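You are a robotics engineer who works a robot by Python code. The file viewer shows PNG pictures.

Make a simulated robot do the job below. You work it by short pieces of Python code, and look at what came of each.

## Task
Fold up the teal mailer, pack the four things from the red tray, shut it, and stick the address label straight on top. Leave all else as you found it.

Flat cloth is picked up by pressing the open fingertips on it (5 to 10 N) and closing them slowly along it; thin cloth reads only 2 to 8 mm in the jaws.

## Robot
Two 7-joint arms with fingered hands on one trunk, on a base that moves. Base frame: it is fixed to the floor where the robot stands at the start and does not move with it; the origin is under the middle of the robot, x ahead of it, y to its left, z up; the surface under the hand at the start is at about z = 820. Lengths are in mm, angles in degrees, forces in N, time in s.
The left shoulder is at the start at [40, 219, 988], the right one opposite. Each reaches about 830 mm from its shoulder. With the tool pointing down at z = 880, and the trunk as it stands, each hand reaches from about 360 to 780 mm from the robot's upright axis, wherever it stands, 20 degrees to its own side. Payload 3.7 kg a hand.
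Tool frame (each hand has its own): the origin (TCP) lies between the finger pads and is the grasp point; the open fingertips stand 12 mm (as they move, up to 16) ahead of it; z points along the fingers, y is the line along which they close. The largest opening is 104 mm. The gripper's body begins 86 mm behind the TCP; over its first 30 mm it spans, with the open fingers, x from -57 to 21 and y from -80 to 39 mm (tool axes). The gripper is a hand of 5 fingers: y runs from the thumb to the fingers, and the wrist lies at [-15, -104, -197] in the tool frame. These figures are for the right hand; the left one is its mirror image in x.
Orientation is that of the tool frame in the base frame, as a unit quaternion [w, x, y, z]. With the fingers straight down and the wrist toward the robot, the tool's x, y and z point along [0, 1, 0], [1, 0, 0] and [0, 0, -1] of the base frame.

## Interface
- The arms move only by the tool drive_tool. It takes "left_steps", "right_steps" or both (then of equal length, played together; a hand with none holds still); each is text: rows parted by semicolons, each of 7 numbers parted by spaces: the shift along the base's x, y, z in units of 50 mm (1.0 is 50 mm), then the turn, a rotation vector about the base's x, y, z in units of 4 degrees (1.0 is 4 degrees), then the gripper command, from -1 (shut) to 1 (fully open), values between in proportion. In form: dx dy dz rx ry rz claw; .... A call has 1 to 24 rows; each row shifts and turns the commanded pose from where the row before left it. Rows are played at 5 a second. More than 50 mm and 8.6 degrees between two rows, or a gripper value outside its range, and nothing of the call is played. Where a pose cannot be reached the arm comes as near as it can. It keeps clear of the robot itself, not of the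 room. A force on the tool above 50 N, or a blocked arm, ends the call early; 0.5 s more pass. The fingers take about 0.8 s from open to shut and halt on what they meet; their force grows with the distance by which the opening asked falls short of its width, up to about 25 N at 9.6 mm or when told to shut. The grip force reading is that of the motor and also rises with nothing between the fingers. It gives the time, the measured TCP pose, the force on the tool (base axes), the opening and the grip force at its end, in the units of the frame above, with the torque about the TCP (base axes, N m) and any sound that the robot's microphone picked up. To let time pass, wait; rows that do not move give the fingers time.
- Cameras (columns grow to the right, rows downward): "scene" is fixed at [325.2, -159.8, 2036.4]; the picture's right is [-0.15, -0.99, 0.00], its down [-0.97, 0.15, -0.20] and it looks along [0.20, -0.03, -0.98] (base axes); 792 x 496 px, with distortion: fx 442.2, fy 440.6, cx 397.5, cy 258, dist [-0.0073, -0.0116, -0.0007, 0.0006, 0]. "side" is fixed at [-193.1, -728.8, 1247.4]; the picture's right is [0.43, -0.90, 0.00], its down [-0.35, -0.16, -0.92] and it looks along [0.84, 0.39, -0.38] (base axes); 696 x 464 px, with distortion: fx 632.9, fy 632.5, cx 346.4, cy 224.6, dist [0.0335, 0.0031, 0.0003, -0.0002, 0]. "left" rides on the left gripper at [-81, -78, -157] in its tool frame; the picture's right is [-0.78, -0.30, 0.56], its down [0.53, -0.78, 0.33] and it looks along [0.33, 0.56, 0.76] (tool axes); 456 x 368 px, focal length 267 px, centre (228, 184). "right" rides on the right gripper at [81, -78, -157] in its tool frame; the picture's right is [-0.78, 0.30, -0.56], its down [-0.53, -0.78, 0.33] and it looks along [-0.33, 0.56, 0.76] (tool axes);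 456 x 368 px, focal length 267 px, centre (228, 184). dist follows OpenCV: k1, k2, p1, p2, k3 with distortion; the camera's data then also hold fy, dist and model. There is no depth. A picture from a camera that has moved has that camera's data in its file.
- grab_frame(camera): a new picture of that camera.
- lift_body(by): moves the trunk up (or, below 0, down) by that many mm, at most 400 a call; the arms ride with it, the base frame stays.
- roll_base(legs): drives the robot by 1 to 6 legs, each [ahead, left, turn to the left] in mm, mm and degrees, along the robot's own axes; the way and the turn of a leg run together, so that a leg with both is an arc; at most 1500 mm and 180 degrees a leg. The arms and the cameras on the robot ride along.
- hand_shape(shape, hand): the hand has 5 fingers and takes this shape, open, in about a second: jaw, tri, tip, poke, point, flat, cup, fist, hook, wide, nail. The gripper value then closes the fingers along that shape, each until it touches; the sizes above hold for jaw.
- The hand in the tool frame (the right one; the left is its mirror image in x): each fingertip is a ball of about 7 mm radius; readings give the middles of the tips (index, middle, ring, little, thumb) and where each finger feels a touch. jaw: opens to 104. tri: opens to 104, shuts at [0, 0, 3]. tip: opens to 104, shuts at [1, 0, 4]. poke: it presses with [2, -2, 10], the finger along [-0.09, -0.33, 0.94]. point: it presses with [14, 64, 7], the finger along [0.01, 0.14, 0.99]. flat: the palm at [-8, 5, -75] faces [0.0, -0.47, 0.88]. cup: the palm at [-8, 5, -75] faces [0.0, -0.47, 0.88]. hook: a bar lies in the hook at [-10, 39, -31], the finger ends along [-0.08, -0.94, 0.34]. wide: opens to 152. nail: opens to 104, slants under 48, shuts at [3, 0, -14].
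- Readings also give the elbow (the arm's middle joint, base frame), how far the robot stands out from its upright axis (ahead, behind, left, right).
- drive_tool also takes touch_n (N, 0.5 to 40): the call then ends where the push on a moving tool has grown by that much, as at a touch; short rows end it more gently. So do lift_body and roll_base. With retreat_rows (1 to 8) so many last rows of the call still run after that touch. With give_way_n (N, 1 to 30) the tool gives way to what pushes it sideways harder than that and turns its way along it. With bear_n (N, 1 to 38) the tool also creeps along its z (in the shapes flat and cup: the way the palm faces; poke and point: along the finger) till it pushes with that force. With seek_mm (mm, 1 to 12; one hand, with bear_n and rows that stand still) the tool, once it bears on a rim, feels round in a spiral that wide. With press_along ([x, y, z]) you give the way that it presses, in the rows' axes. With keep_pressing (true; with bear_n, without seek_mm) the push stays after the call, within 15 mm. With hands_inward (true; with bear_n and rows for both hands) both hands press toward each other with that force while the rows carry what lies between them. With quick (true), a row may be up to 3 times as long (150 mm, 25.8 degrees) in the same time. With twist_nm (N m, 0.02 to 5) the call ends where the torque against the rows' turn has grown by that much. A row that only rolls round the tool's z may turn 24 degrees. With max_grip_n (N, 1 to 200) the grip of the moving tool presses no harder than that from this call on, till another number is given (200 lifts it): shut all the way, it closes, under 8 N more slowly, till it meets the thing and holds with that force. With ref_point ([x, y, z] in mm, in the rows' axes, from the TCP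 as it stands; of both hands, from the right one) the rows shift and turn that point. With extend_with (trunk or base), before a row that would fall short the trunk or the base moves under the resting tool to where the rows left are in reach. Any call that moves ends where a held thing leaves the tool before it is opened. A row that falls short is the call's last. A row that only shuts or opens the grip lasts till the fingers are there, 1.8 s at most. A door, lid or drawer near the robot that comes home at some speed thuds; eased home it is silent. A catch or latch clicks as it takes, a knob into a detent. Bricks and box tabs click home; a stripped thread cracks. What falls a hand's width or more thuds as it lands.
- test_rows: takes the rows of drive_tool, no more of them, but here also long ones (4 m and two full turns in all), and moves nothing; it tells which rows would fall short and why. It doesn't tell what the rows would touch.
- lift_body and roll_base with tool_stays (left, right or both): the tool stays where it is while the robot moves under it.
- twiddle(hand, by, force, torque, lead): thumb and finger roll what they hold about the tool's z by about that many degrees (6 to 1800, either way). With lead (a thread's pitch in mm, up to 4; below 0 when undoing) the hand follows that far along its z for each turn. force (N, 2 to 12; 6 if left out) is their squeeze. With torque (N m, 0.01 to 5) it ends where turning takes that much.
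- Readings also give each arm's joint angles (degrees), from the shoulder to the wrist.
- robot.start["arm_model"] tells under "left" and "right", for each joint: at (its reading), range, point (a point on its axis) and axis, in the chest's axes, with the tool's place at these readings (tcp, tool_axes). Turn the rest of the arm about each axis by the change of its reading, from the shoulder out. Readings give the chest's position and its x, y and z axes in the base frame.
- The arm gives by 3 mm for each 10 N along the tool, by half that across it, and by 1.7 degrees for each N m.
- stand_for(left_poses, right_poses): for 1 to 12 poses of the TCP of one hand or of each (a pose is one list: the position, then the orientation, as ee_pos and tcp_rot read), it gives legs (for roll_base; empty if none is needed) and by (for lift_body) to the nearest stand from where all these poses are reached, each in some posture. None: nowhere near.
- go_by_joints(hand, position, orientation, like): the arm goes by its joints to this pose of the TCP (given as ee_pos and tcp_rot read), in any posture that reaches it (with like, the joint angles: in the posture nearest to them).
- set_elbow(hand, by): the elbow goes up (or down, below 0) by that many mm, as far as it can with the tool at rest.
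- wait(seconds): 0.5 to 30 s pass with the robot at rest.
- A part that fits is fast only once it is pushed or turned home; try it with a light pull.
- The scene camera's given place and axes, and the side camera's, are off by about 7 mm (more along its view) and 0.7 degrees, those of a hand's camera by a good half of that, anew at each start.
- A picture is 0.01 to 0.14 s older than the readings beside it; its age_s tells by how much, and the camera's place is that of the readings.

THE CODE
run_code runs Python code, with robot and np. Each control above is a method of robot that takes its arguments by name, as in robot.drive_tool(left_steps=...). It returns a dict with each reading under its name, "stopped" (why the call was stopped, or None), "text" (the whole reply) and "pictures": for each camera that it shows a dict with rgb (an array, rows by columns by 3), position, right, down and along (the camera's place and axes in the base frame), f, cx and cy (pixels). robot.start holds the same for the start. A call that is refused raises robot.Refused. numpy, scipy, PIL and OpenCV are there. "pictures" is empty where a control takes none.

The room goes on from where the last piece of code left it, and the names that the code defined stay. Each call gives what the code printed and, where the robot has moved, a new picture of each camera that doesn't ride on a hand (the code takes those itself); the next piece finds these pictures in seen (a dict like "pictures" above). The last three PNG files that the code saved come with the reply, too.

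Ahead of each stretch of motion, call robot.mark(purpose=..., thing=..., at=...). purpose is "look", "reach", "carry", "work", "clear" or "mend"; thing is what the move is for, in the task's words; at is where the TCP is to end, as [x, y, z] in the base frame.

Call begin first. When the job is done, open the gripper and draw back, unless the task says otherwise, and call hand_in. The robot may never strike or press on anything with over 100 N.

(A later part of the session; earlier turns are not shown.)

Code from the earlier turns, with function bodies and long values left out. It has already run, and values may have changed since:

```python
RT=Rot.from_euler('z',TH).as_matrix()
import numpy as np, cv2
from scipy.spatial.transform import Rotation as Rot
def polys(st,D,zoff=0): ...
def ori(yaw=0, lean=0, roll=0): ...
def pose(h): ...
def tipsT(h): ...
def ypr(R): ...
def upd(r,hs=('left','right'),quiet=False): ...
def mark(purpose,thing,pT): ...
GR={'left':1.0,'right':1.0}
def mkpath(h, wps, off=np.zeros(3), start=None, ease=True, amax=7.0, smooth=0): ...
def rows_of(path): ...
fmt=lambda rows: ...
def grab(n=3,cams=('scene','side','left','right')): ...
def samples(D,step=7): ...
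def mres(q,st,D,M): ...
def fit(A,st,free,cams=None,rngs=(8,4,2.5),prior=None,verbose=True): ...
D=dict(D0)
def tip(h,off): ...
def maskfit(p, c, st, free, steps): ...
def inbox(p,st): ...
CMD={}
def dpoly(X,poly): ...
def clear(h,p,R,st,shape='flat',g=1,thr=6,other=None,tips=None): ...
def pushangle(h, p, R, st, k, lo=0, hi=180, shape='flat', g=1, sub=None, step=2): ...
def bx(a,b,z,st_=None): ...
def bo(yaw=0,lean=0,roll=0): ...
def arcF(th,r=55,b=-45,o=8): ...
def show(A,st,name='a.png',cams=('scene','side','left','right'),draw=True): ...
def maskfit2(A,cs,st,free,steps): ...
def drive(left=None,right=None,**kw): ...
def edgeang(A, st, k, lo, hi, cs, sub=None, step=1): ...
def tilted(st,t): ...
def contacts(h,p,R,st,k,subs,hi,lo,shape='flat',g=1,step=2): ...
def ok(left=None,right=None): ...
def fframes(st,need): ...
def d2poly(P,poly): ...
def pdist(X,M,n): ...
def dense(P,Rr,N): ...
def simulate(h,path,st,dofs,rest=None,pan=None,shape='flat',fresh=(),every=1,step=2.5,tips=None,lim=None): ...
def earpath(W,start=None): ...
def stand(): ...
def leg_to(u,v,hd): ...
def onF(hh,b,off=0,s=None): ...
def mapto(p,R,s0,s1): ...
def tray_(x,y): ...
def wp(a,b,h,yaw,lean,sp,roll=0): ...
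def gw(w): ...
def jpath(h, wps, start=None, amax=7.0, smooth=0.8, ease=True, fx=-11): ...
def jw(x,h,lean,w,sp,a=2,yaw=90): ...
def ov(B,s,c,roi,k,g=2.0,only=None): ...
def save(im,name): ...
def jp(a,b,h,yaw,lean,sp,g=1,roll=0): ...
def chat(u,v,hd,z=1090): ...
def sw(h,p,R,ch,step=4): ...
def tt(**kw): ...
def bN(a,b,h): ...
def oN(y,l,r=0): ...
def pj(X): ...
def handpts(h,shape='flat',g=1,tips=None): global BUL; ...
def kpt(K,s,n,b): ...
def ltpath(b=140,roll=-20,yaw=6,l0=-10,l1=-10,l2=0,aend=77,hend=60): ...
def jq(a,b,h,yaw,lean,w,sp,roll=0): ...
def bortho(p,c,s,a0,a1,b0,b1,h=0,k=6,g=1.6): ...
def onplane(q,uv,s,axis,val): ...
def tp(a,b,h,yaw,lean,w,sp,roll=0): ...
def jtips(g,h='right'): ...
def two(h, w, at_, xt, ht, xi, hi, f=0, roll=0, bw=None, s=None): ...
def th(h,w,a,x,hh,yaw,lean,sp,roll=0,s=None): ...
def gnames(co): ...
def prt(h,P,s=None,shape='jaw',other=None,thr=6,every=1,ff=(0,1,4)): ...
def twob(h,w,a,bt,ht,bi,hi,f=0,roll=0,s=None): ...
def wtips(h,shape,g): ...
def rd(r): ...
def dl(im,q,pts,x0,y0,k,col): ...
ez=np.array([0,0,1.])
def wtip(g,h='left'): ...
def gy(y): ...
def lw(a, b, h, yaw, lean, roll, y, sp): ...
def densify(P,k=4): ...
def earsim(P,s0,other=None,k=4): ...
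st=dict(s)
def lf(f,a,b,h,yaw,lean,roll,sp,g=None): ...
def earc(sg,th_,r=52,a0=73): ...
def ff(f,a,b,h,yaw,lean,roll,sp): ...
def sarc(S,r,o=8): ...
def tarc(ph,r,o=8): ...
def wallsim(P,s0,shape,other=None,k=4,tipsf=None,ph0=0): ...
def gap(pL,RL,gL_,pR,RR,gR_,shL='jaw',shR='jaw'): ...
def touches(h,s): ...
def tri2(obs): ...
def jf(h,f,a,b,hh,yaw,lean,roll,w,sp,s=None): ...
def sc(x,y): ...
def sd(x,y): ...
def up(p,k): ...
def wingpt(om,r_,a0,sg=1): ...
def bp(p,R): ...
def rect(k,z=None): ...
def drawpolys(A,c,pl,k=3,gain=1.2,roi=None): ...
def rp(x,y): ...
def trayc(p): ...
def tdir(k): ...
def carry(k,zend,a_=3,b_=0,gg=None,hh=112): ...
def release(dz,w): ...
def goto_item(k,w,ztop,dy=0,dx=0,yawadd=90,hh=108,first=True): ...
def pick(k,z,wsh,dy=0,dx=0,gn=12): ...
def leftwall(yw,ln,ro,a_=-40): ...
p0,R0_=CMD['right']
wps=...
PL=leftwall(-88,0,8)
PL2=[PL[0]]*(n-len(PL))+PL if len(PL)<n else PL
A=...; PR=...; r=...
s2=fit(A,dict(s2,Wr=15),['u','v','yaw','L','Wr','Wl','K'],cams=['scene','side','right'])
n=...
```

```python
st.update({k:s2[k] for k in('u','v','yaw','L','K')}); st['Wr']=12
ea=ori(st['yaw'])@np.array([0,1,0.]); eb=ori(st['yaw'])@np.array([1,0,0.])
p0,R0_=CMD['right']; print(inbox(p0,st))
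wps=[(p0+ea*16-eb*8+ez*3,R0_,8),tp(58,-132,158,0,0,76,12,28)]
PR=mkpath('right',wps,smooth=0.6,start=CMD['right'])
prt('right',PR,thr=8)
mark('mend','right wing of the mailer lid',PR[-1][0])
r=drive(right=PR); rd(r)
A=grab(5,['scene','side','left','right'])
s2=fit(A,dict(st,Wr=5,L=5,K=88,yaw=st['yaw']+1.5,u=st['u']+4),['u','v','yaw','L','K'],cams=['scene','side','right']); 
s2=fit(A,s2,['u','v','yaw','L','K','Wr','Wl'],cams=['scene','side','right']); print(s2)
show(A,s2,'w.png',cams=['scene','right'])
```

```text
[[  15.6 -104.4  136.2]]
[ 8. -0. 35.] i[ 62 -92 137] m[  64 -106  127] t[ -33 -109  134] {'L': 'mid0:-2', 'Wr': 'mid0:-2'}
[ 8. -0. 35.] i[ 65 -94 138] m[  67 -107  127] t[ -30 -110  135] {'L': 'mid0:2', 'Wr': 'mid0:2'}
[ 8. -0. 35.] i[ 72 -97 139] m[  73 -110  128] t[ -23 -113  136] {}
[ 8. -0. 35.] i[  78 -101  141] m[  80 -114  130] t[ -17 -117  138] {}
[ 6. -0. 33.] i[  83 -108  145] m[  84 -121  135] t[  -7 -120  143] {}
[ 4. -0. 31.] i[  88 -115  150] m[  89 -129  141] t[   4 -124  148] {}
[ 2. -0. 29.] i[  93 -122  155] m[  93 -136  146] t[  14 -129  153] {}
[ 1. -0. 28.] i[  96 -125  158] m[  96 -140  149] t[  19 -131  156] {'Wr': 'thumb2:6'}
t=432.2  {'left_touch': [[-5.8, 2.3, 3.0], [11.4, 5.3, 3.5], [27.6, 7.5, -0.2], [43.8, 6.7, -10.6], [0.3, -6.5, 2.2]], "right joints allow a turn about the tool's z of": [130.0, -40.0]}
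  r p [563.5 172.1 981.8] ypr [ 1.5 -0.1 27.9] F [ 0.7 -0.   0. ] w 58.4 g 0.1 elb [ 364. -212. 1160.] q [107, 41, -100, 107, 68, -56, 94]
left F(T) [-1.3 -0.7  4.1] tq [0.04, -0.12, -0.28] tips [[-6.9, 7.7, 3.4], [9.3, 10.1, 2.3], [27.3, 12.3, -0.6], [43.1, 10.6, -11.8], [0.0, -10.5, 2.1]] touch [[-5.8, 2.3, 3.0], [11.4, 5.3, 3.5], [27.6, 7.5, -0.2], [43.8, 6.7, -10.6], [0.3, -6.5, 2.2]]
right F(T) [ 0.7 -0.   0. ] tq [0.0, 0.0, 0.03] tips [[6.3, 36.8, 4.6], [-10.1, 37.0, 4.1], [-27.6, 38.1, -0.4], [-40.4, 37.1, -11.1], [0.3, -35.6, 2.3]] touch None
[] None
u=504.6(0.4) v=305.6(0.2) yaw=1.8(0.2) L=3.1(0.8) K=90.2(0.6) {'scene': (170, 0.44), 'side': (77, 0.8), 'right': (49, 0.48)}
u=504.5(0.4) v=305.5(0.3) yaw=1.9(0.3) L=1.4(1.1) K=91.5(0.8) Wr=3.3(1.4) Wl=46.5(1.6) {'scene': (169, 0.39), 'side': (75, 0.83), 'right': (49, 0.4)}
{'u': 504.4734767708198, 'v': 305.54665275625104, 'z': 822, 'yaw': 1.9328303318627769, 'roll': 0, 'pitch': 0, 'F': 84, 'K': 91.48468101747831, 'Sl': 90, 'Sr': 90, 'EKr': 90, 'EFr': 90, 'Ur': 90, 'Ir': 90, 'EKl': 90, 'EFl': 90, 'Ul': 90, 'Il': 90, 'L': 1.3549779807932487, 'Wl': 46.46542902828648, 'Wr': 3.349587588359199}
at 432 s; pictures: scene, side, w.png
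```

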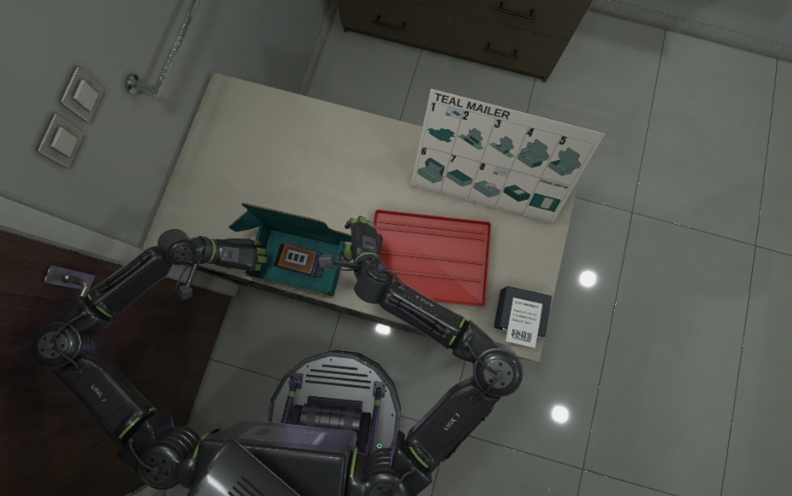

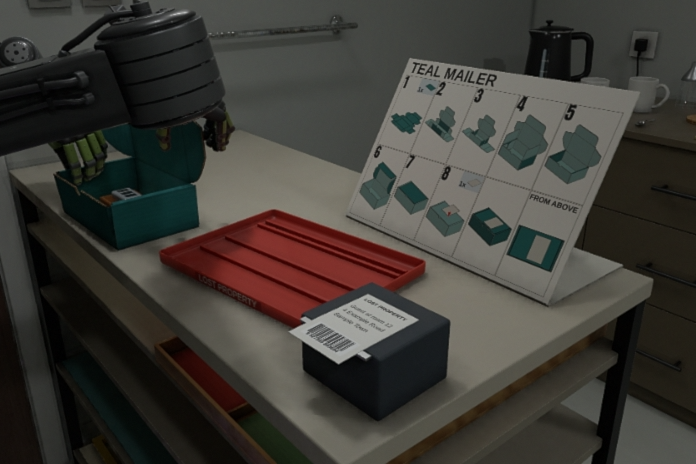

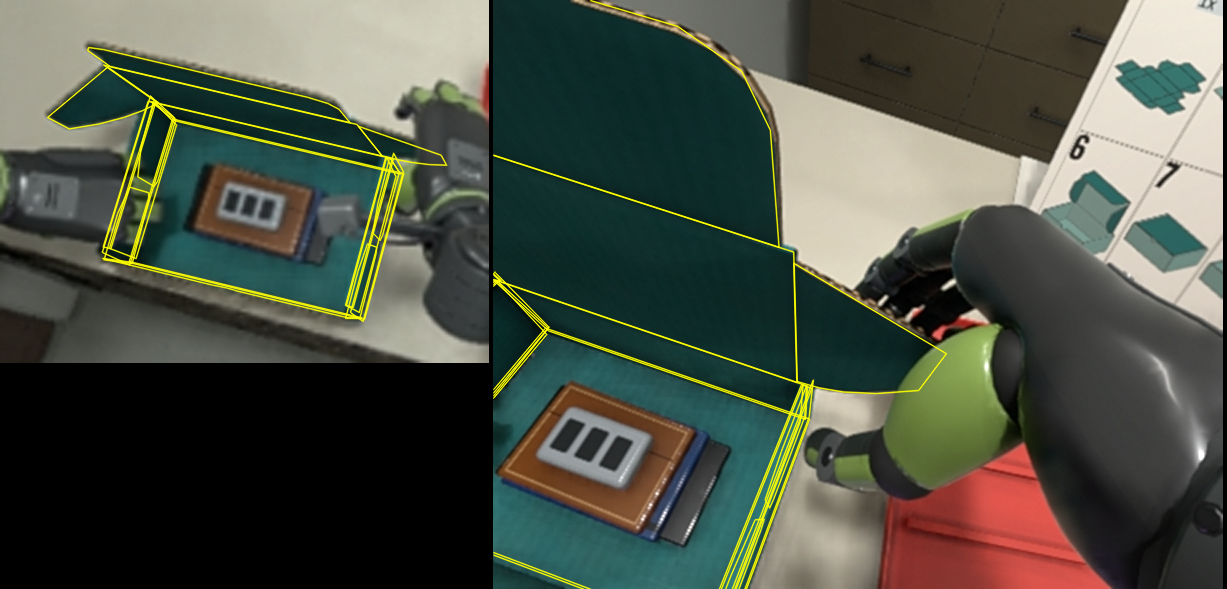

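```python
st.update(u=504.5,v=305.5,yaw=1.9,L=2.2,K=90.8,Wr=3.3,Wl=47.5)
ea=ori(st['yaw'])@np.array([0,1,0.]); eb=ori(st['yaw'])@np.array([1,0,0.])
W_=polys(st,D,-1)['Wr']; f0=W_[0]; sdir=(W_[-1]-W_[0]); sdir/=np.linalg.norm(sdir); wdir=W_[4]-W_[0]; wdir-=sdir*(wdir@sdir); wdir/=np.linalg.norm(wdir)
print(inbox(f0,st),sdir,wdir)
Rw=ori(st['yaw']-3.3,3.0,28); pw=f0+sdir*84+wdir*24
print(inbox(pw,st),inbox(CMD['right'][0],st))
def arcpath(p,R,g,c,ax,angs): 
    out=[]
    for t in angs:
        Q=Rot.from_rotvec(ax*np.radians(t)).as_matrix(); out.append((c+Q@(p-c),Q@R,g))
    return out
angs=[0,2,6,12,19,26.5,34,41.5,49,56.5,64,71.5,79,86,92,97,100]
PW=arcpath(pw,Rw,-1,f0,-sdir,angs)
pL,RL=pose('left'); othL=(pL,RL,'jaw',-1)
for t,(p,R,g) in list(zip(angs,PW))[::2]:
    print(t,np.round(ypr(R)),np.round(inbox(p,st)[0]),clear('right',p,R,dict(st,Wr=3.3+t),'jaw',-0.93,12,othL))
print(tt(right=[(CMD['right'][0],CMD['right'][1],GR['right'])]+PW))
```

```text
[[  69.8 -103.5   77. ]] [-0.1 -0.   1. ] [-0. -1. -0.]
[[  64.1 -127.5  160.8]] [[  54.  -133.2  158. ]]
0 [-1.  3. 28.] [  64. -127.  161.] {'L': 'idx0:12', 'Wr': 'idx0:1'}
6 [-7.  3. 28.] [  62. -127.  161.] {'L': 'idx0:12', 'Wr': 'idx0:1'}
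19 [-20.   3.  29.] [  56. -126.  160.] {'L': 'idx0:12', 'Wr': 'idx0:1'}
34 [-35.   2.  30.] [  51. -123.  160.] {'L': 'idx0:12', 'Wr': 'idx0:1'}
49 [-50.   2.  30.] [  46. -118.  160.] {'L': 'idx0:12', 'Wr': 'idx0:1'}
64 [-65.   1.  31.] [  43. -113.  160.] {'L': 'idx0:12', 'Wr': 'idx0:1'}
79 [-80.   0.  31.] [  42. -107.  160.] {'L': 'idx0:12', 'Wr': 'idx0:1'}
92 [-93.  -0.  31.] [  42. -101.  160.] {'L': 'idx0:12', 'Wr': 'idx0:1'}
100 [-101.   -1.   31.] [ 42. -98. 160.] {'L': 'idx0:12', 'Wr': 'idx0:1'}
right hand would fall short: row 14, 15, 16 (row 14: joint 6, 7 at its end (1 is at the shoulder); short by 3.0 mm and 7.0 degrees; another posture of the arm reaches the last pose; with extend_with the robot looks for a place fro
at 432 s; pictures: scene, side
```

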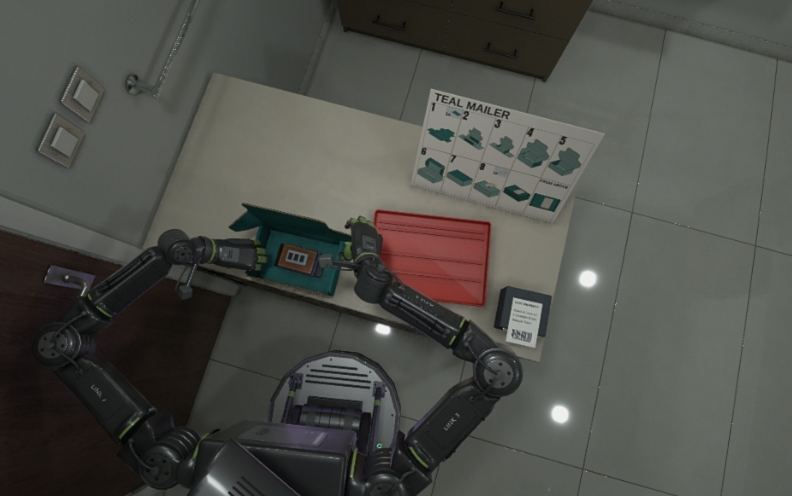

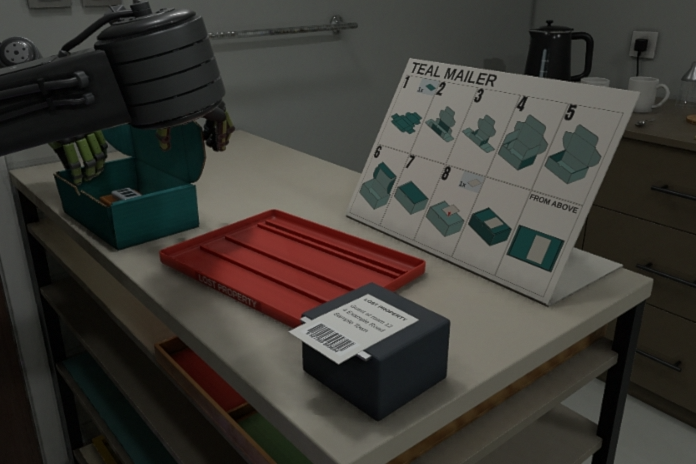

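```python
for ro in [5,12,20,40,50,60]:
    Rw=ori(st['yaw']-3.3,3.0,ro); PW=arcpath(pw,Rw,-1,f0,-sdir,angs[2:])
    P0=mkpath('right',[(pw,Rw,20)],start=CMD['right'],ease=False)
    t_=robot.test_rows(right_steps=fmt(rows_of(P0+PW)))['text'].split('\n')[0]
    print(ro,len(P0+PW)-1,t_[:170],clear('right',PW[-1][0],PW[-1][1],dict(st,Wr=103),'jaw',-0.93,12,othL))
```

```text
5 19 every row is in reach {'L': 'thumb4:6', 'T': 'thumb8:0', 'Wr': 'mid0:1'}
12 18 every row is in reach {'L': 'idx0:12', 'T': 'thumb5:11', 'Wr': 'mid0:1'}
20 17 every row is in reach {'L': 'idx0:12', 'Wr': 'mid0:1'}
40 17 right hand would fall short: row 12, 13, 14, 15, 16 (row 12: joint 6, 7 at its end (1 is at the shoulder); short by 2.0 mm and 5.0 degrees; another posture of the arm rea {'L': 'idx0:12', 'Wr': 'mid0:1'}
50 19 right hand would fall short: row 15, 16, 17, 18, 19 (row 15: the arm would meet the robot's body; short by 3.0 mm and 7.0 degrees; another posture of the arm reaches the  {'L': 'thumb0:11', 'Wr': 'mid0:1'}
60 20 right hand would fall short: row 17, 18, 19, 20 (row 17: the arm would meet the robot's body; short by 2.0 mm and 6.0 degrees; another posture of the arm reaches the last {'L': 'thumb0:11', 'Wr': 'mid0:1', 'other': 'wrist-palm:37'}
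at 432 s; pictures: scene, side
```

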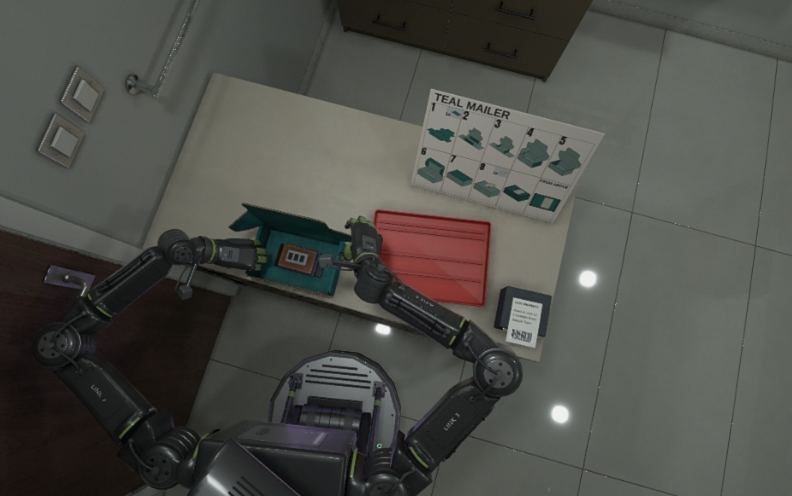

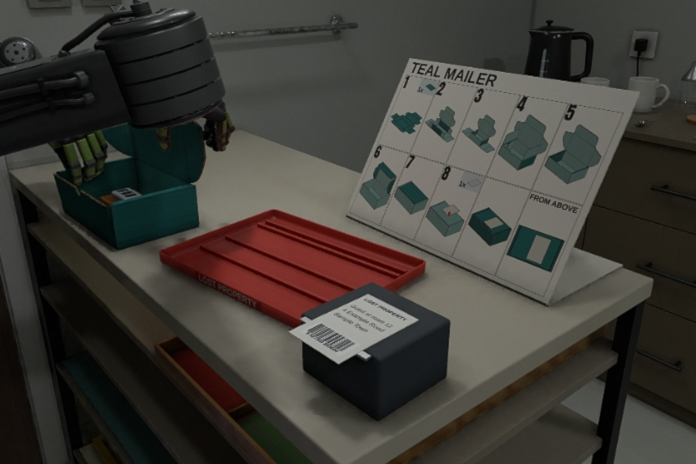

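```python
Rw=ori(st['yaw']-3.3,3.0,18); pw=f0+sdir*88+wdir*25
P0=mkpath('right',[(pw,Rw,8,gw(36))],start=CMD['right'])
mark('work','right wing of the mailer lid',arcpath(pw,Rw,-1,f0,-sdir,[100])[0][0])
r=drive(right=P0,quiet=True)
r=robot.drive_tool(right_steps='0 0 0 0 0 0 -1',max_grip_n=16); GR['right']=-1; upd(r,hs=('right',)); rd(r)
if r['right_grasp_force']>8 and r['right_touch'] and r['right_touch'][4]:
    PW=arcpath(pw,Rw,-1,f0,-sdir,angs)
    r=drive(right=PW); rd(r)
A=grab(5,['scene','side','left','right'])
s2=fit(A,dict(st,Wr=98),['u','v','yaw','L','Wr'],cams=['scene','side','left']); print(s2)
show(A,s2,'w.png',cams=['scene','left','right'])
```

```text
t=434.2  {'left_mean force': [-1.08, 1.08, 4.86], 'left_touch': [[-5.2, 4.4, 4.2], [10.8, 4.7, 4.2], [27.2, 6.3, -0.5], [41.9, 6.0, -9.9], [-0.8, -5.8, 1.8]], 'right_mean force': [0.96, -0.46, 0.21], 'right_touch': [[4.5, 3.8, 2.8], [-11.2, 4.7, 3.0], None, None, [2.6, 0.5, -0.8]], "right joints allow a turn about the tool's z of": [130.0, -170.0]}
  r p [572.9 178.5 989.4] ypr [-1.1  2.7 18.1] F [ 1.8 -0.7  1.6] w 11.1 g 16.1 elb [ 371. -176. 1184.] q [111, 33, -102, 103, 68, -65, 94]
left F(T) [-1.8  1.   4.6] tq [0.01, -0.12, -0.23] tips [[-4.3, 8.2, 3.6], [10.3, 9.8, 3.8], [27.3, 12.3, -0.6], [43.0, 9.5, -11.9], [-0.2, -9.2, 2.3]] touch [[-5.2, 4.4, 4.2], [10.8, 4.7, 4.2], [27.2, 6.3, -0.5], [41.9, 6.0, -9.9], [-0.8, -5.8, 1.8]]
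right F(T) [ 1.8 -0.7  1.6] tq [0.01, -0.06, -0.01] tips [[5.9, 8.0, 2.7], [-11.1, 11.2, 3.5], [-27.4, 12.4, -0.2], [-42.8, 8.7, -12.2], [0.8, -3.3, -1.3]] touch [[4.5, 3.8, 2.8], [-11.2, 4.7, 3.0], None, None, [2.6, 0.5, -0.8]]
[] None
t=438.1  {'left_touch': [[-4.9, 3.9, 4.0], [10.7, 5.0, 4.1], [28.2, 6.9, -1.0], [42.8, 5.3, -10.4], [0.2, -4.3, 1.5]], 'right_touch': [[5.2, 1.5, 3.4], [-12.2, 4.6, 3.0], [-27.4, 9.6, -0.1], None, [2.1, -1.5, 0.7]], "right joints allow a turn about the tool's z of": [0.0, -160.0]}
  r p [548.3 210.3 987.8] ypr [-101.1   -0.4   20.6] F [-0.3  1.9  3.9] w 6.4 g 16.3 elb [ 365.   59. 1198.] q [112, -10, -113, 55, 98, -116, 172]
left F(T) [-0.2 -0.7  5.3] tq [0.01, -0.11, -0.23] tips [[-4.3, 8.2, 3.6], [10.3, 9.8, 3.8], [27.3, 12.3, -0.6], [43.0, 9.5, -11.9], [-0.2, -9.2, 2.3]] touch [[-4.9, 3.9, 4.0], [10.7, 5.0, 4.1], [28.2, 6.9, -1.0], [42.8, 5.3, -10.4], [0.2, -4.3, 1.5]]
right F(T) [-0.3  1.9  3.9] tq [-0.04, 0.06, 0.13] tips [[5.2, 6.3, 3.2], [-10.0, 10.0, 2.5], [-27.0, 13.0, 0.7], [-43.3, 6.0, -12.2], [0.3, -6.5, 1.2]] touch [[5.2, 1.5, 3.4], [-12.2, 4.6, 3.0], [-27.4, 9.6, -0.1], None, [2.1, -1.5, 0.7]]
[] None
u=507.6(0.5) v=309.1(0.5) yaw=4.1(0.3) L=3.3(0.4) Wr=81.9(3.2) {'scene': (93, 0.26), 'side': (102, 0.26), 'left': (25, 2.77)}
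{'u': 507.5769342262223, 'v': 309.0609354279694, 'z': 822, 'yaw': 4.10285557940224, 'roll': 0, 'pitch': 0, 'F': 84, 'K': 90.8, 'Sl': 90, 'Sr': 90, 'EKr': 90, 'EFr': 90, 'Ur': 90, 'Ir': 90, 'EKl': 90, 'EFl': 90, 'Ul': 90, 'Il': 90, 'L': 3.303052559468144, 'Wl': 47.5, 'Wr': 81.8696964695832}
at 438 s; pictures: scene, side, w.png
```

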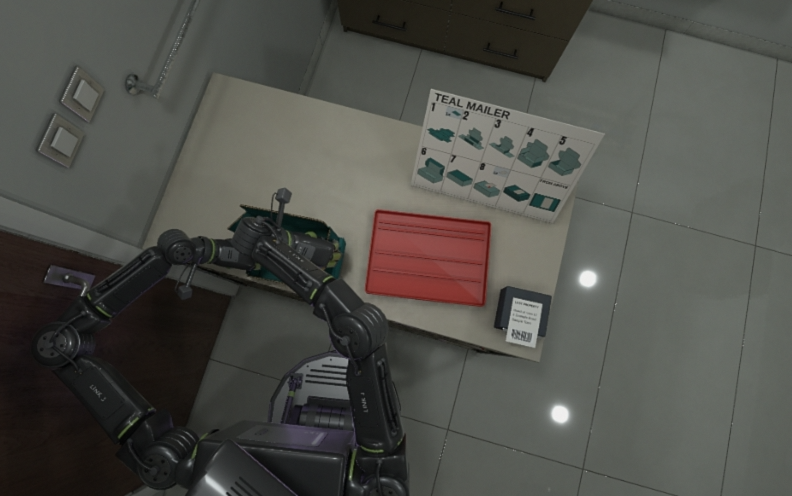

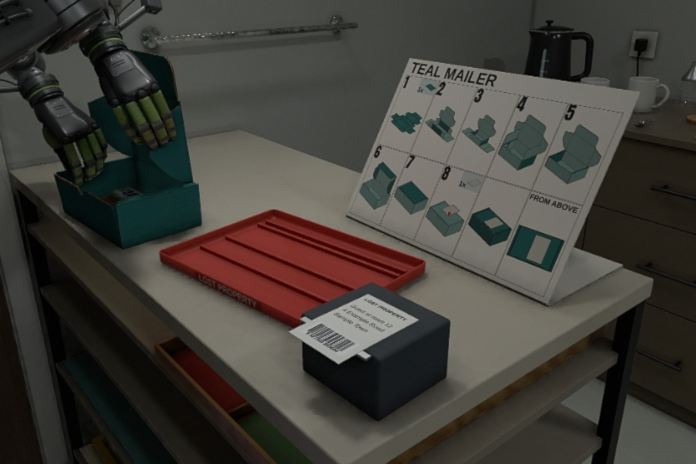

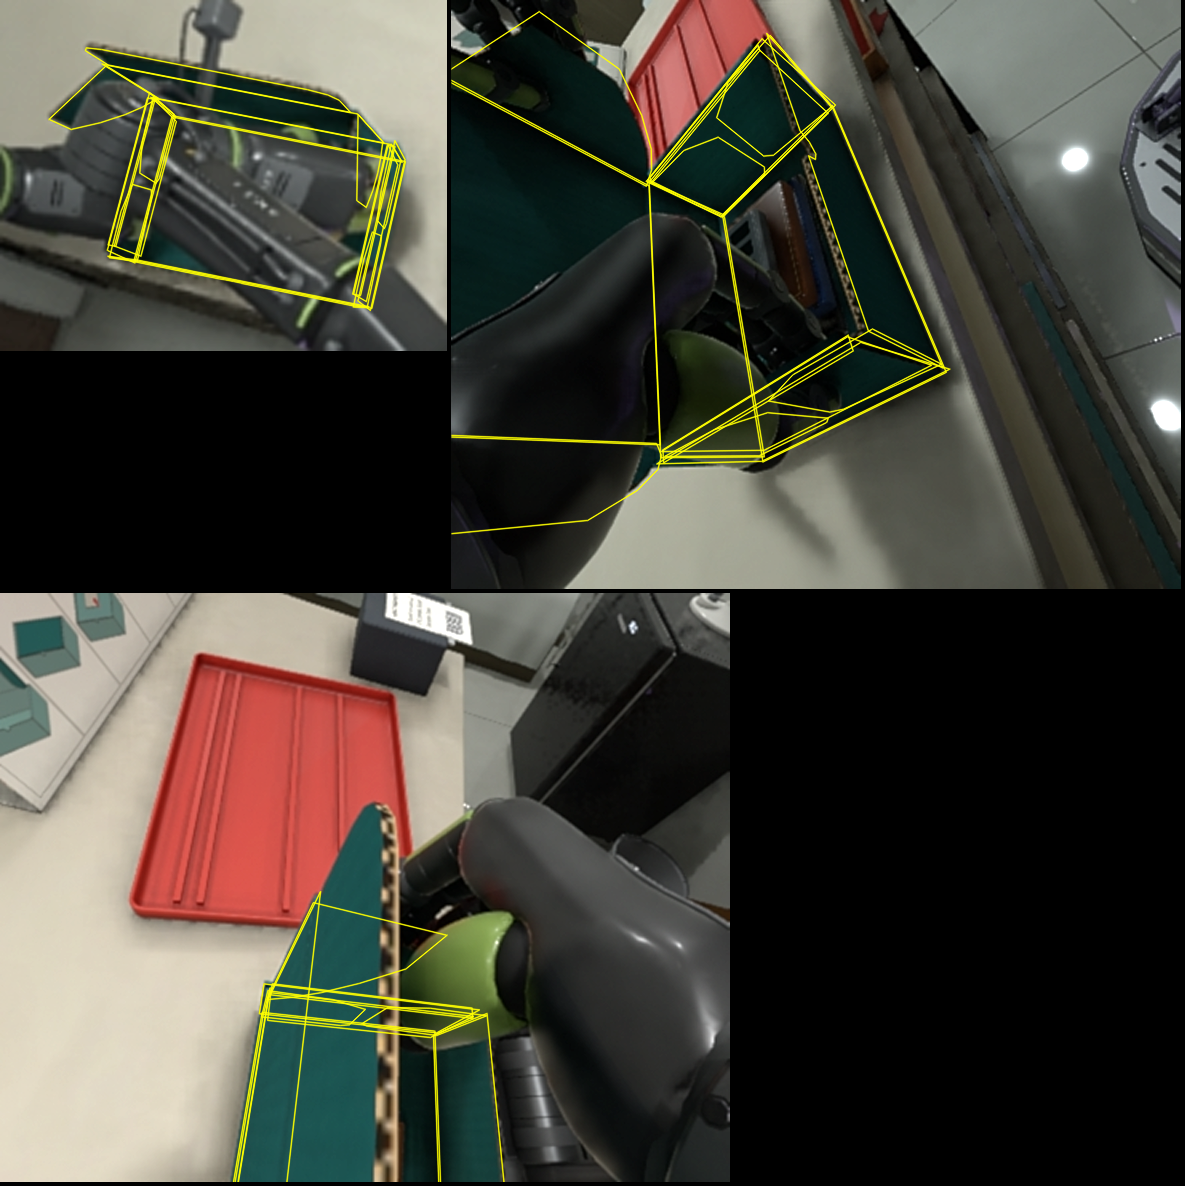

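```python
st.update(u=507.6,v=309.1,yaw=4.1,L=3.0,Wr=90)
ea=ori(st['yaw'])@np.array([0,1,0.]); eb=ori(st['yaw'])@np.array([1,0,0.])
P_,r_,N_=handpts('right','jaw',-0.95)
print([(n,np.round(p).astype(int).tolist(),int(q)) for n,p,q in zip(N_,P_,r_) if n[:3] in('mid','thu')])
T_=polys(st,D,-1)['T']; print(np.round(inbox(T_,st)))
p0,R0_=CMD['right']; print(inbox(p0,st),ypr(R0_))
wps=[(p0+eb*6,R0_,3),(p0+eb*2+ez*3,ori(-98,0,20),6,gw(40)),tp(30,-112,195,-85,0,52,18,16),tp(5,-105,245,-55,5,56,24,10),tp(15,-70,298,-15,12,56,26,3),tp(52,-47,306,0,15,56,24,0),tp(61,-45,285,0,15,56,20,0)]
PR=mkpath('right',wps,smooth=0.5,start=CMD['right'],amax=8)
for i,(p,R,g) in enumerate(PR): print(np.round(ypr(R)),np.round(inbox(p,st)[0]),round(g,2),clear('right',p,R,dict(st,Wr=90 if i<5 else 55),'jaw',g,12,othL))
print(tt(right=PR))
```

```text
[('mid0', [-11, 8, 4], 6), ('mid1', [-11, 18, -6], 7), ('mid2', [-11, 27, -16], 7), ('mid3', [-11, 32, -27], 8), ('mid4', [-10, 36, -38], 8), ('mid5', [-10, 34, -51], 8), ('mid6', [-10, 33, -63], 9), ('mid7', [-10, 31, -76], 9), ('mid8', [-10, 30, -88], 10), ('thumb0', [0, -9, 3], 6), ('thumb1', [2, -13, -12], 8), ('thumb2', [3, -17, -27], 8), ('thumb3', [4, -19, -42], 8), ('thumb4', [6, -20, -57], 11), ('thumb5', [8, -21, -72], 13), ('thumb6', [9, -21, -88], 14), ('thumb7', [10, -22, -103], 14), ('thumb8', [12, -22, -118], 15)]
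[[ 61. -98. 215.]
 [ 57. -98. 264.]
 [ 56. -92. 278.]
 [ 56. -78. 284.]
 [ 56.  78. 284.]
 [ 56.  92. 278.]
 [ 57.  98. 264.]
 [ 61.  98. 215.]]
[[  33.8 -102.6  163.6]] [-101.4   -0.7   20.7]
[-101.   -1.   21.] [  34. -103.  164.] -1.0 {'Wr': 'ring0:-7'}
[-101.   -1.   21.] [  34. -101.  164.] -1.0 {'Wr': 'ring0:-6'}
[-101.   -1.   21.] [ 34. -98. 164.] -1.0 {'Wr': 'ring1:-7'}
[-100.   -0.   20.] [ 34. -98. 165.] -0.82 {'Wr': 'ring0:-7'}
[-95.   0.  19.] [  33. -102.  171.] -0.48 {'Wr': 'ring0:8'}
[-88.   0.  18.] [  32. -107.  183.] -0.38 {'Wr': 'mid0:-5'}
[-81.   0.  16.] [  29. -111.  196.] -0.29 {'Wr': 'mid0:-3'}
[-73.   2.  15.] [  24. -110.  208.] -0.27 {'Wr': 'mid0:8'}
[-66.   3.  13.] [  17. -108.  220.] -0.25 {}
[-58.   4.  12.] [  11. -107.  233.] -0.23 {}
[-51.   5.  10.] [   6. -104.  244.] -0.21 {}
[-44.   7.   9.] [  7. -98. 255.] -0.21 {}
[-36.   8.   8.] [  9. -92. 265.] -0.21 {}
[-29.  10.   7.] [ 11. -85. 275.] -0.21 {'T': 'idx0:12'}
[-21.  11.   5.] [ 13. -79. 285.] -0.21 {'T': 'idx0:9'}
[-13.  12.   4.] [ 15. -72. 295.] -0.21 {'T': 'idx0:11'}
[-6. 13.  2.] [ 28. -62. 301.] -0.21 {'T': 'mid0:11'}
[ 2. 15.  0.] [ 46. -51. 304.] -0.21 {}
[ 4. 15.  0.] [ 57. -46. 294.] -0.21 {}
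[ 4. 15.  0.] [ 61. -45. 285.] -0.21 {}
every row is in reach
at 438 s; pictures: scene, side
```

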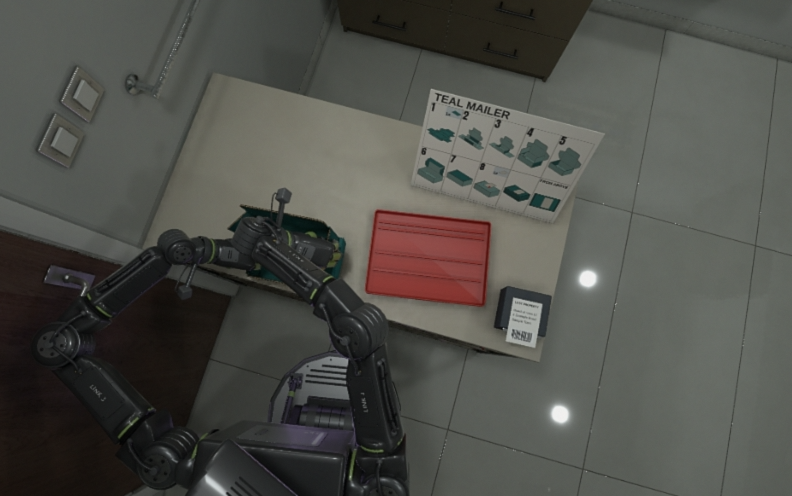

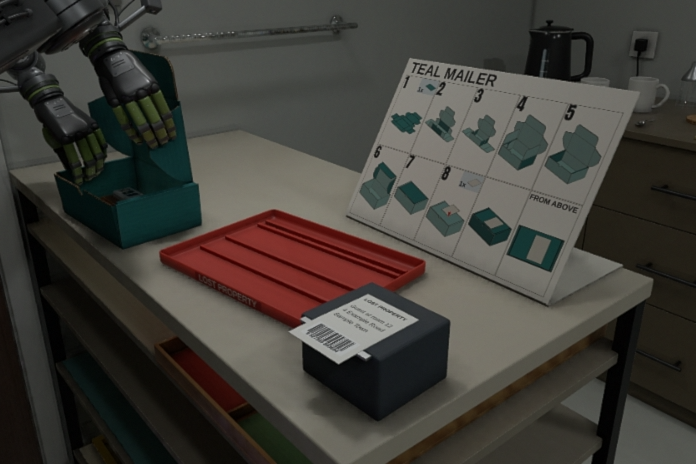

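```python
wps=[(p0+eb*6,R0_,3),(p0+eb*1+ez*2,ori(-97,0,20),6,gw(42)),tp(32,-116,192,-83,0,54,18,16),tp(3,-108,245,-55,5,56,24,10),tp(8,-70,300,-15,12,56,26,3),tp(48,-42,310,0,15,56,24,0),tp(58,-38,292,0,15,56,20,0)]
PR=mkpath('right',wps,smooth=0.5,start=CMD['right'],amax=8)
mark('work','right wing of the mailer lid',PR[2][0])
r=drive(right=PR[:3],hold=1); rd(r)
mark('reach','tuck flap of the mailer',PR[-1][0])
r=drive(right=PR[2:]); rd(r)
A=grab(5,['scene','side','left','right'])
s2=fit(A,dict(st,Wr=48,T=0),['u','v','yaw','L','Wr','Wl','K'],cams=['scene','side','right']); print(s2)
show(A,s2,'w.png',cams=['scene','side','right'])
```

```text
t=439.1  {'left_touch': [[-5.5, 3.7, 3.8], [10.6, 5.3, 3.9], [27.4, 6.3, -1.1], [43.4, 6.2, -10.3], [-0.7, -4.7, 1.4]], 'right_touch': [[4.5, 2.0, 2.8], [-11.4, 5.0, 3.6], [-28.8, 5.6, -0.2], None, [1.7, 0.0, 0.5]], "right joints allow a turn about the tool's z of": [0.0, -160.0]}
  r p [548.2 213.4 988.1] ypr [-101.2   -0.4   20.6] F [-1.  -1.   3.1] w 6.4 g 15.6 elb [ 361.   65. 1195.] q [112, -11, -113, 54, 98, -116, 172]
left F(T) [-1.  -1.7  4.5] tq [0.02, -0.14, -0.25] tips [[-4.3, 8.2, 3.6], [10.3, 9.8, 3.8], [27.3, 12.3, -0.6], [43.0, 9.5, -11.9], [-0.2, -9.2, 2.3]] touch [[-5.5, 3.7, 3.8], [10.6, 5.3, 3.9], [27.4, 6.3, -1.1], [43.4, 6.2, -10.3], [-0.7, -4.7, 1.4]]
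right F(T) [-1.  -1.   3.1] tq [-0.01, -0.03, 0.12] tips [[6.4, 6.6, 3.5], [-10.0, 10.0, 2.5], [-27.3, 12.9, 0.1], [-43.3, 6.0, -12.2], [1.6, -5.1, 0.5]] touch [[4.5, 2.0, 2.8], [-11.4, 5.0, 3.6], [-28.8, 5.6, -0.2], None, [1.7, 0.0, 0.5]]
[] None
t=443.1  {'left_touch': [[-5.0, 4.1, 4.5], [12.3, 5.1, 3.6], [28.2, 5.7, -0.3], [43.1, 5.4, -9.9], [0.1, -6.2, 1.8]], "right joints allow a turn about the tool's z of": [60.0, -120.0]}
  r p [ 567.   275.4 1114.7] ypr [ 4.5 14.7 -0.2] F [-0.  -0.1 -0.1] w 41.3 g 0.0 elb [ 344.  -38. 1275.] q [126, 7, -103, 81, 76, -78, 82]
left F(T) [-2.1 -0.1  3.8] tq [0.0, -0.13, -0.24] tips [[-7.0, 8.0, 3.7], [12.5, 9.9, 2.5], [27.8, 10.5, -0.4], [43.0, 9.5, -11.9], [-0.2, -9.2, 2.3]] touch [[-5.0, 4.1, 4.5], [12.3, 5.1, 3.6], [28.2, 5.7, -0.3], [43.1, 5.4, -9.9], [0.1, -6.2, 1.8]]
right F(T) [-0.  -0.1 -0.1] tq [0.01, 0.02, 0.01] tips [[5.9, 27.2, 4.2], [-10.9, 26.7, 4.4], [-26.8, 27.8, 0.4], [-42.1, 30.1, -12.5], [-0.3, -27.7, 2.9]] touch None
[] None
u=510.8(0.7) v=310.5(0.4) yaw=5.0(0.2) L=2.4(0.9) Wr=60.9(1.5) Wl=49.0(1.3) K=90.3(0.7) {'scene': (100, 0.28), 'side': (141, 0.31), 'right': (13, 1.44)}
{'u': 510.80713109194625, 'v': 310.5035193434341, 'z': 822, 'yaw': 5.0359216880857485, 'roll': 0, 'pitch': 0, 'F': 84, 'K': 90.28728261820677, 'Sl': 90, 'Sr': 90, 'EKr': 90, 'EFr': 90, 'Ur': 90, 'Ir': 90, 'EKl': 90, 'EFl': 90, 'Ul': 90, 'Il': 90, 'L': 2.3548550658650105, 'Wl': 49.043039734011884, 'Wr': 60.92313695526304, 'T': 0}
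at 443 s; pictures: scene, side, w.png
```

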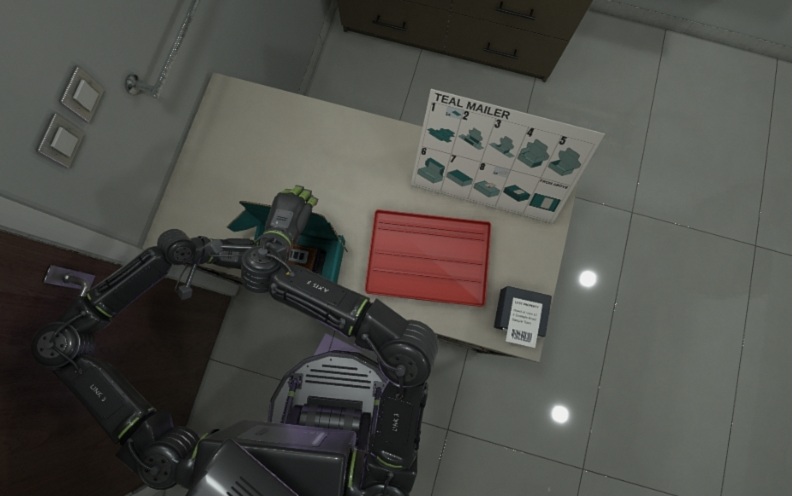

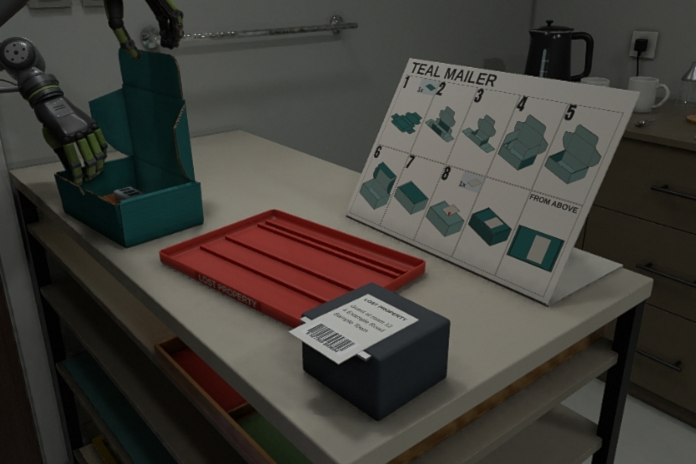

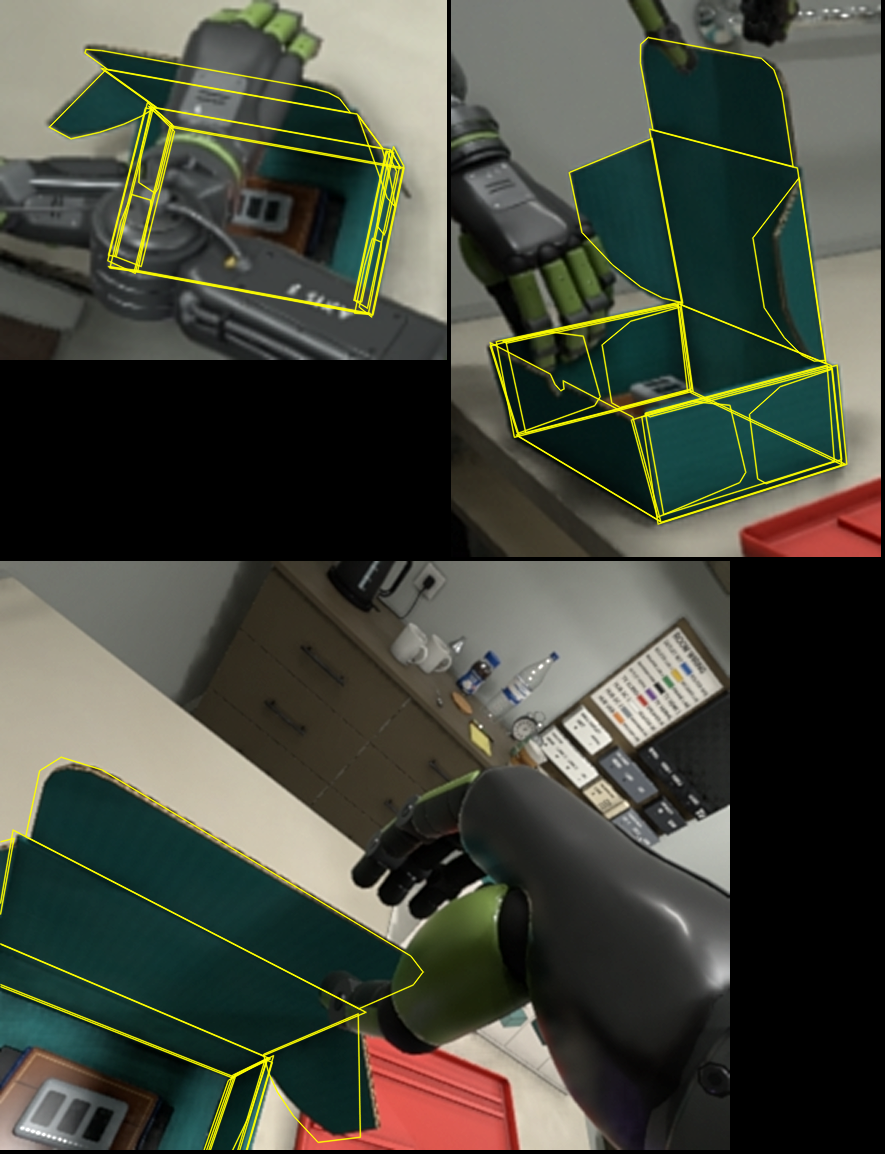

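```python
s2=fit(A,dict(s2,Wr=46),['u','v','yaw','L','Wr','Wl','K','T'],cams=['scene','side','right']); print(s2)
st.update({k:s2[k] for k in('u','v','yaw','L','Wr','Wl','K','T')})
ea=ori(st['yaw'])@np.array([0,1,0.]); eb=ori(st['yaw'])@np.array([1,0,0.])
T_=polys(st,D,-1)['T']; print(np.round(inbox(T_,st)))
cT=(T_[0]+T_[-1])/2-38*eb; tdn=(T_[1]-T_[0]); tdn/=np.linalg.norm(tdn); lamT=np.degrees(np.arctan2(-tdn@ea,tdn[2])); print('flap lean',lamT)
rP=30
def flap_pose(th_,ln,g=-1):
    a=np.radians(lamT+th_); R=bo(0,ln); return (cT+rP*(-np.sin(a)*ea+np.cos(a)*ez)-R@np.array([0,0,3.]),R,g)
sched=[(0,20),(0.5,25),(2,32),(5,39.5),(11,47),(18.5,54.5),(26,62),(34,69),(43,75),(53,80),(63,84),(73,87),(83,89),(92,90.5),(98,91.5),(101,92)]
PF=[flap_pose(*s_) for s_ in sched]
P0=mkpath('right',[(PF[0][0]+ez*18-ea*3,bo(0,17),16,gw(46)),(PF[0][0],PF[0][1],10,gw(36))],start=CMD['right'])
for p,R,g in P0: print(np.round(inbox(p,st)[0]),clear('right',p,R,st,'jaw',g,10,othL))
for (t,l),(p,R,g) in zip(sched,PF): print(t,l,np.round(inbox(p,st)[0]),clear('right',p,R,dict(st,T=t),'jaw',-0.95,25,othL))
print(robot.test_rows(right_steps=fmt(rows_of(P0+PF[1:])))['text'].split('\n')[0])
```

```text
u=511.0(0.7) v=310.8(0.4) yaw=5.0(0.2) L=0.3(1.0) Wr=59.0(1.2) Wl=50.4(1.4) K=91.1(0.7) T=4.0(1.2) {'scene': (106, 0.31), 'side': (139, 0.21), 'right': (14, 1.53)}
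{'u': 510.97202550265024, 'v': 310.8035872149224, 'z': 822, 'yaw': 5.00145735455399, 'roll': 0, 'pitch': 0, 'F': 84, 'K': 91.13778799232928, 'Sl': 90, 'Sr': 90, 'EKr': 90, 'EFr': 90, 'Ur': 90, 'Ir': 90, 'EKl': 90, 'EFl': 90, 'Ul': 90, 'Il': 90, 'L': 0.3300687859533391, 'Wl': 50.371412965533814, 'Wr': 59.00154210427709, 'T': 4.012293518724254}
[[ 66. -98. 215.]
 [ 61. -98. 264.]
 [ 60. -92. 278.]
 [ 59. -78. 284.]
 [ 59.  78. 284.]
 [ 60.  92. 278.]
 [ 61.  98. 264.]
 [ 66.  98. 215.]]
flap lean 5.4801502970069045
[ 54. -40. 292.] {}
[ 55. -40. 285.] {}
[ 58. -39. 271.] {}
[ 60. -38. 261.] {'T': 'lit1:8'}
[ 61. -38. 252.] {'T': 'lit2:4'}
[ 62. -38. 248.] {'T': 'lit2:2'}
0 20 [ 62. -38. 248.] {'L': 'thumb0:22', 'T': 'lit2:-8'}
0.5 25 [ 62. -38. 247.] {'L': 'thumb0:21', 'T': 'lit1:-8'}
2 32 [ 60. -38. 247.] {'L': 'thumb0:20', 'T': 'idx3:-7'}
5 39.5 [ 59. -38. 247.] {'L': 'thumb0:19', 'T': 'idx2:-8'}
11 47 [ 55. -38. 246.] {'L': 'thumb0:19', 'T': 'idx2:-7'}
18.5 54.5 [ 51. -38. 244.] {'L': 'thumb0:19', 'T': 'idx2:-7'}
26 62 [ 48. -38. 242.] {'L': 'thumb0:19', 'T': 'idx2:-7'}
34 69 [ 44. -38. 239.] {'L': 'thumb0:19', 'T': 'idx2:-8'}
43 75 [ 41. -38. 236.] {'L': 'thumb0:20', 'T': 'idx2:-8'}
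53 80 [ 37. -38. 231.] {'L': 'thumb0:20', 'T': 'idx3:-9'}
63 84 [ 35. -38. 226.] {'L': 'thumb0:21', 'T': 'lit2:-9'}
73 87 [ 34. -38. 221.] {'L': 'thumb0:22', 'T': 'lit2:-4'}
83 89 [ 33. -38. 216.] {'L': 'mid0:23', 'T': 'idx0:-1'}
92 90.5 [ 33. -38. 211.] {'L': 'mid0:22', 'T': 'mid0:-1'}
98 91.5 [ 34. -38. 208.] {'L': 'mid0:21', 'T': 'mid0:-2', 'other': 'cam-idx8:45'}
101 92 [ 34. -38. 206.] {'L': 'mid0:21', 'T': 'mid0:-2', 'other': 'cam-idx7:45'}
every row is in reach
at 443 s; pictures: scene, side
```

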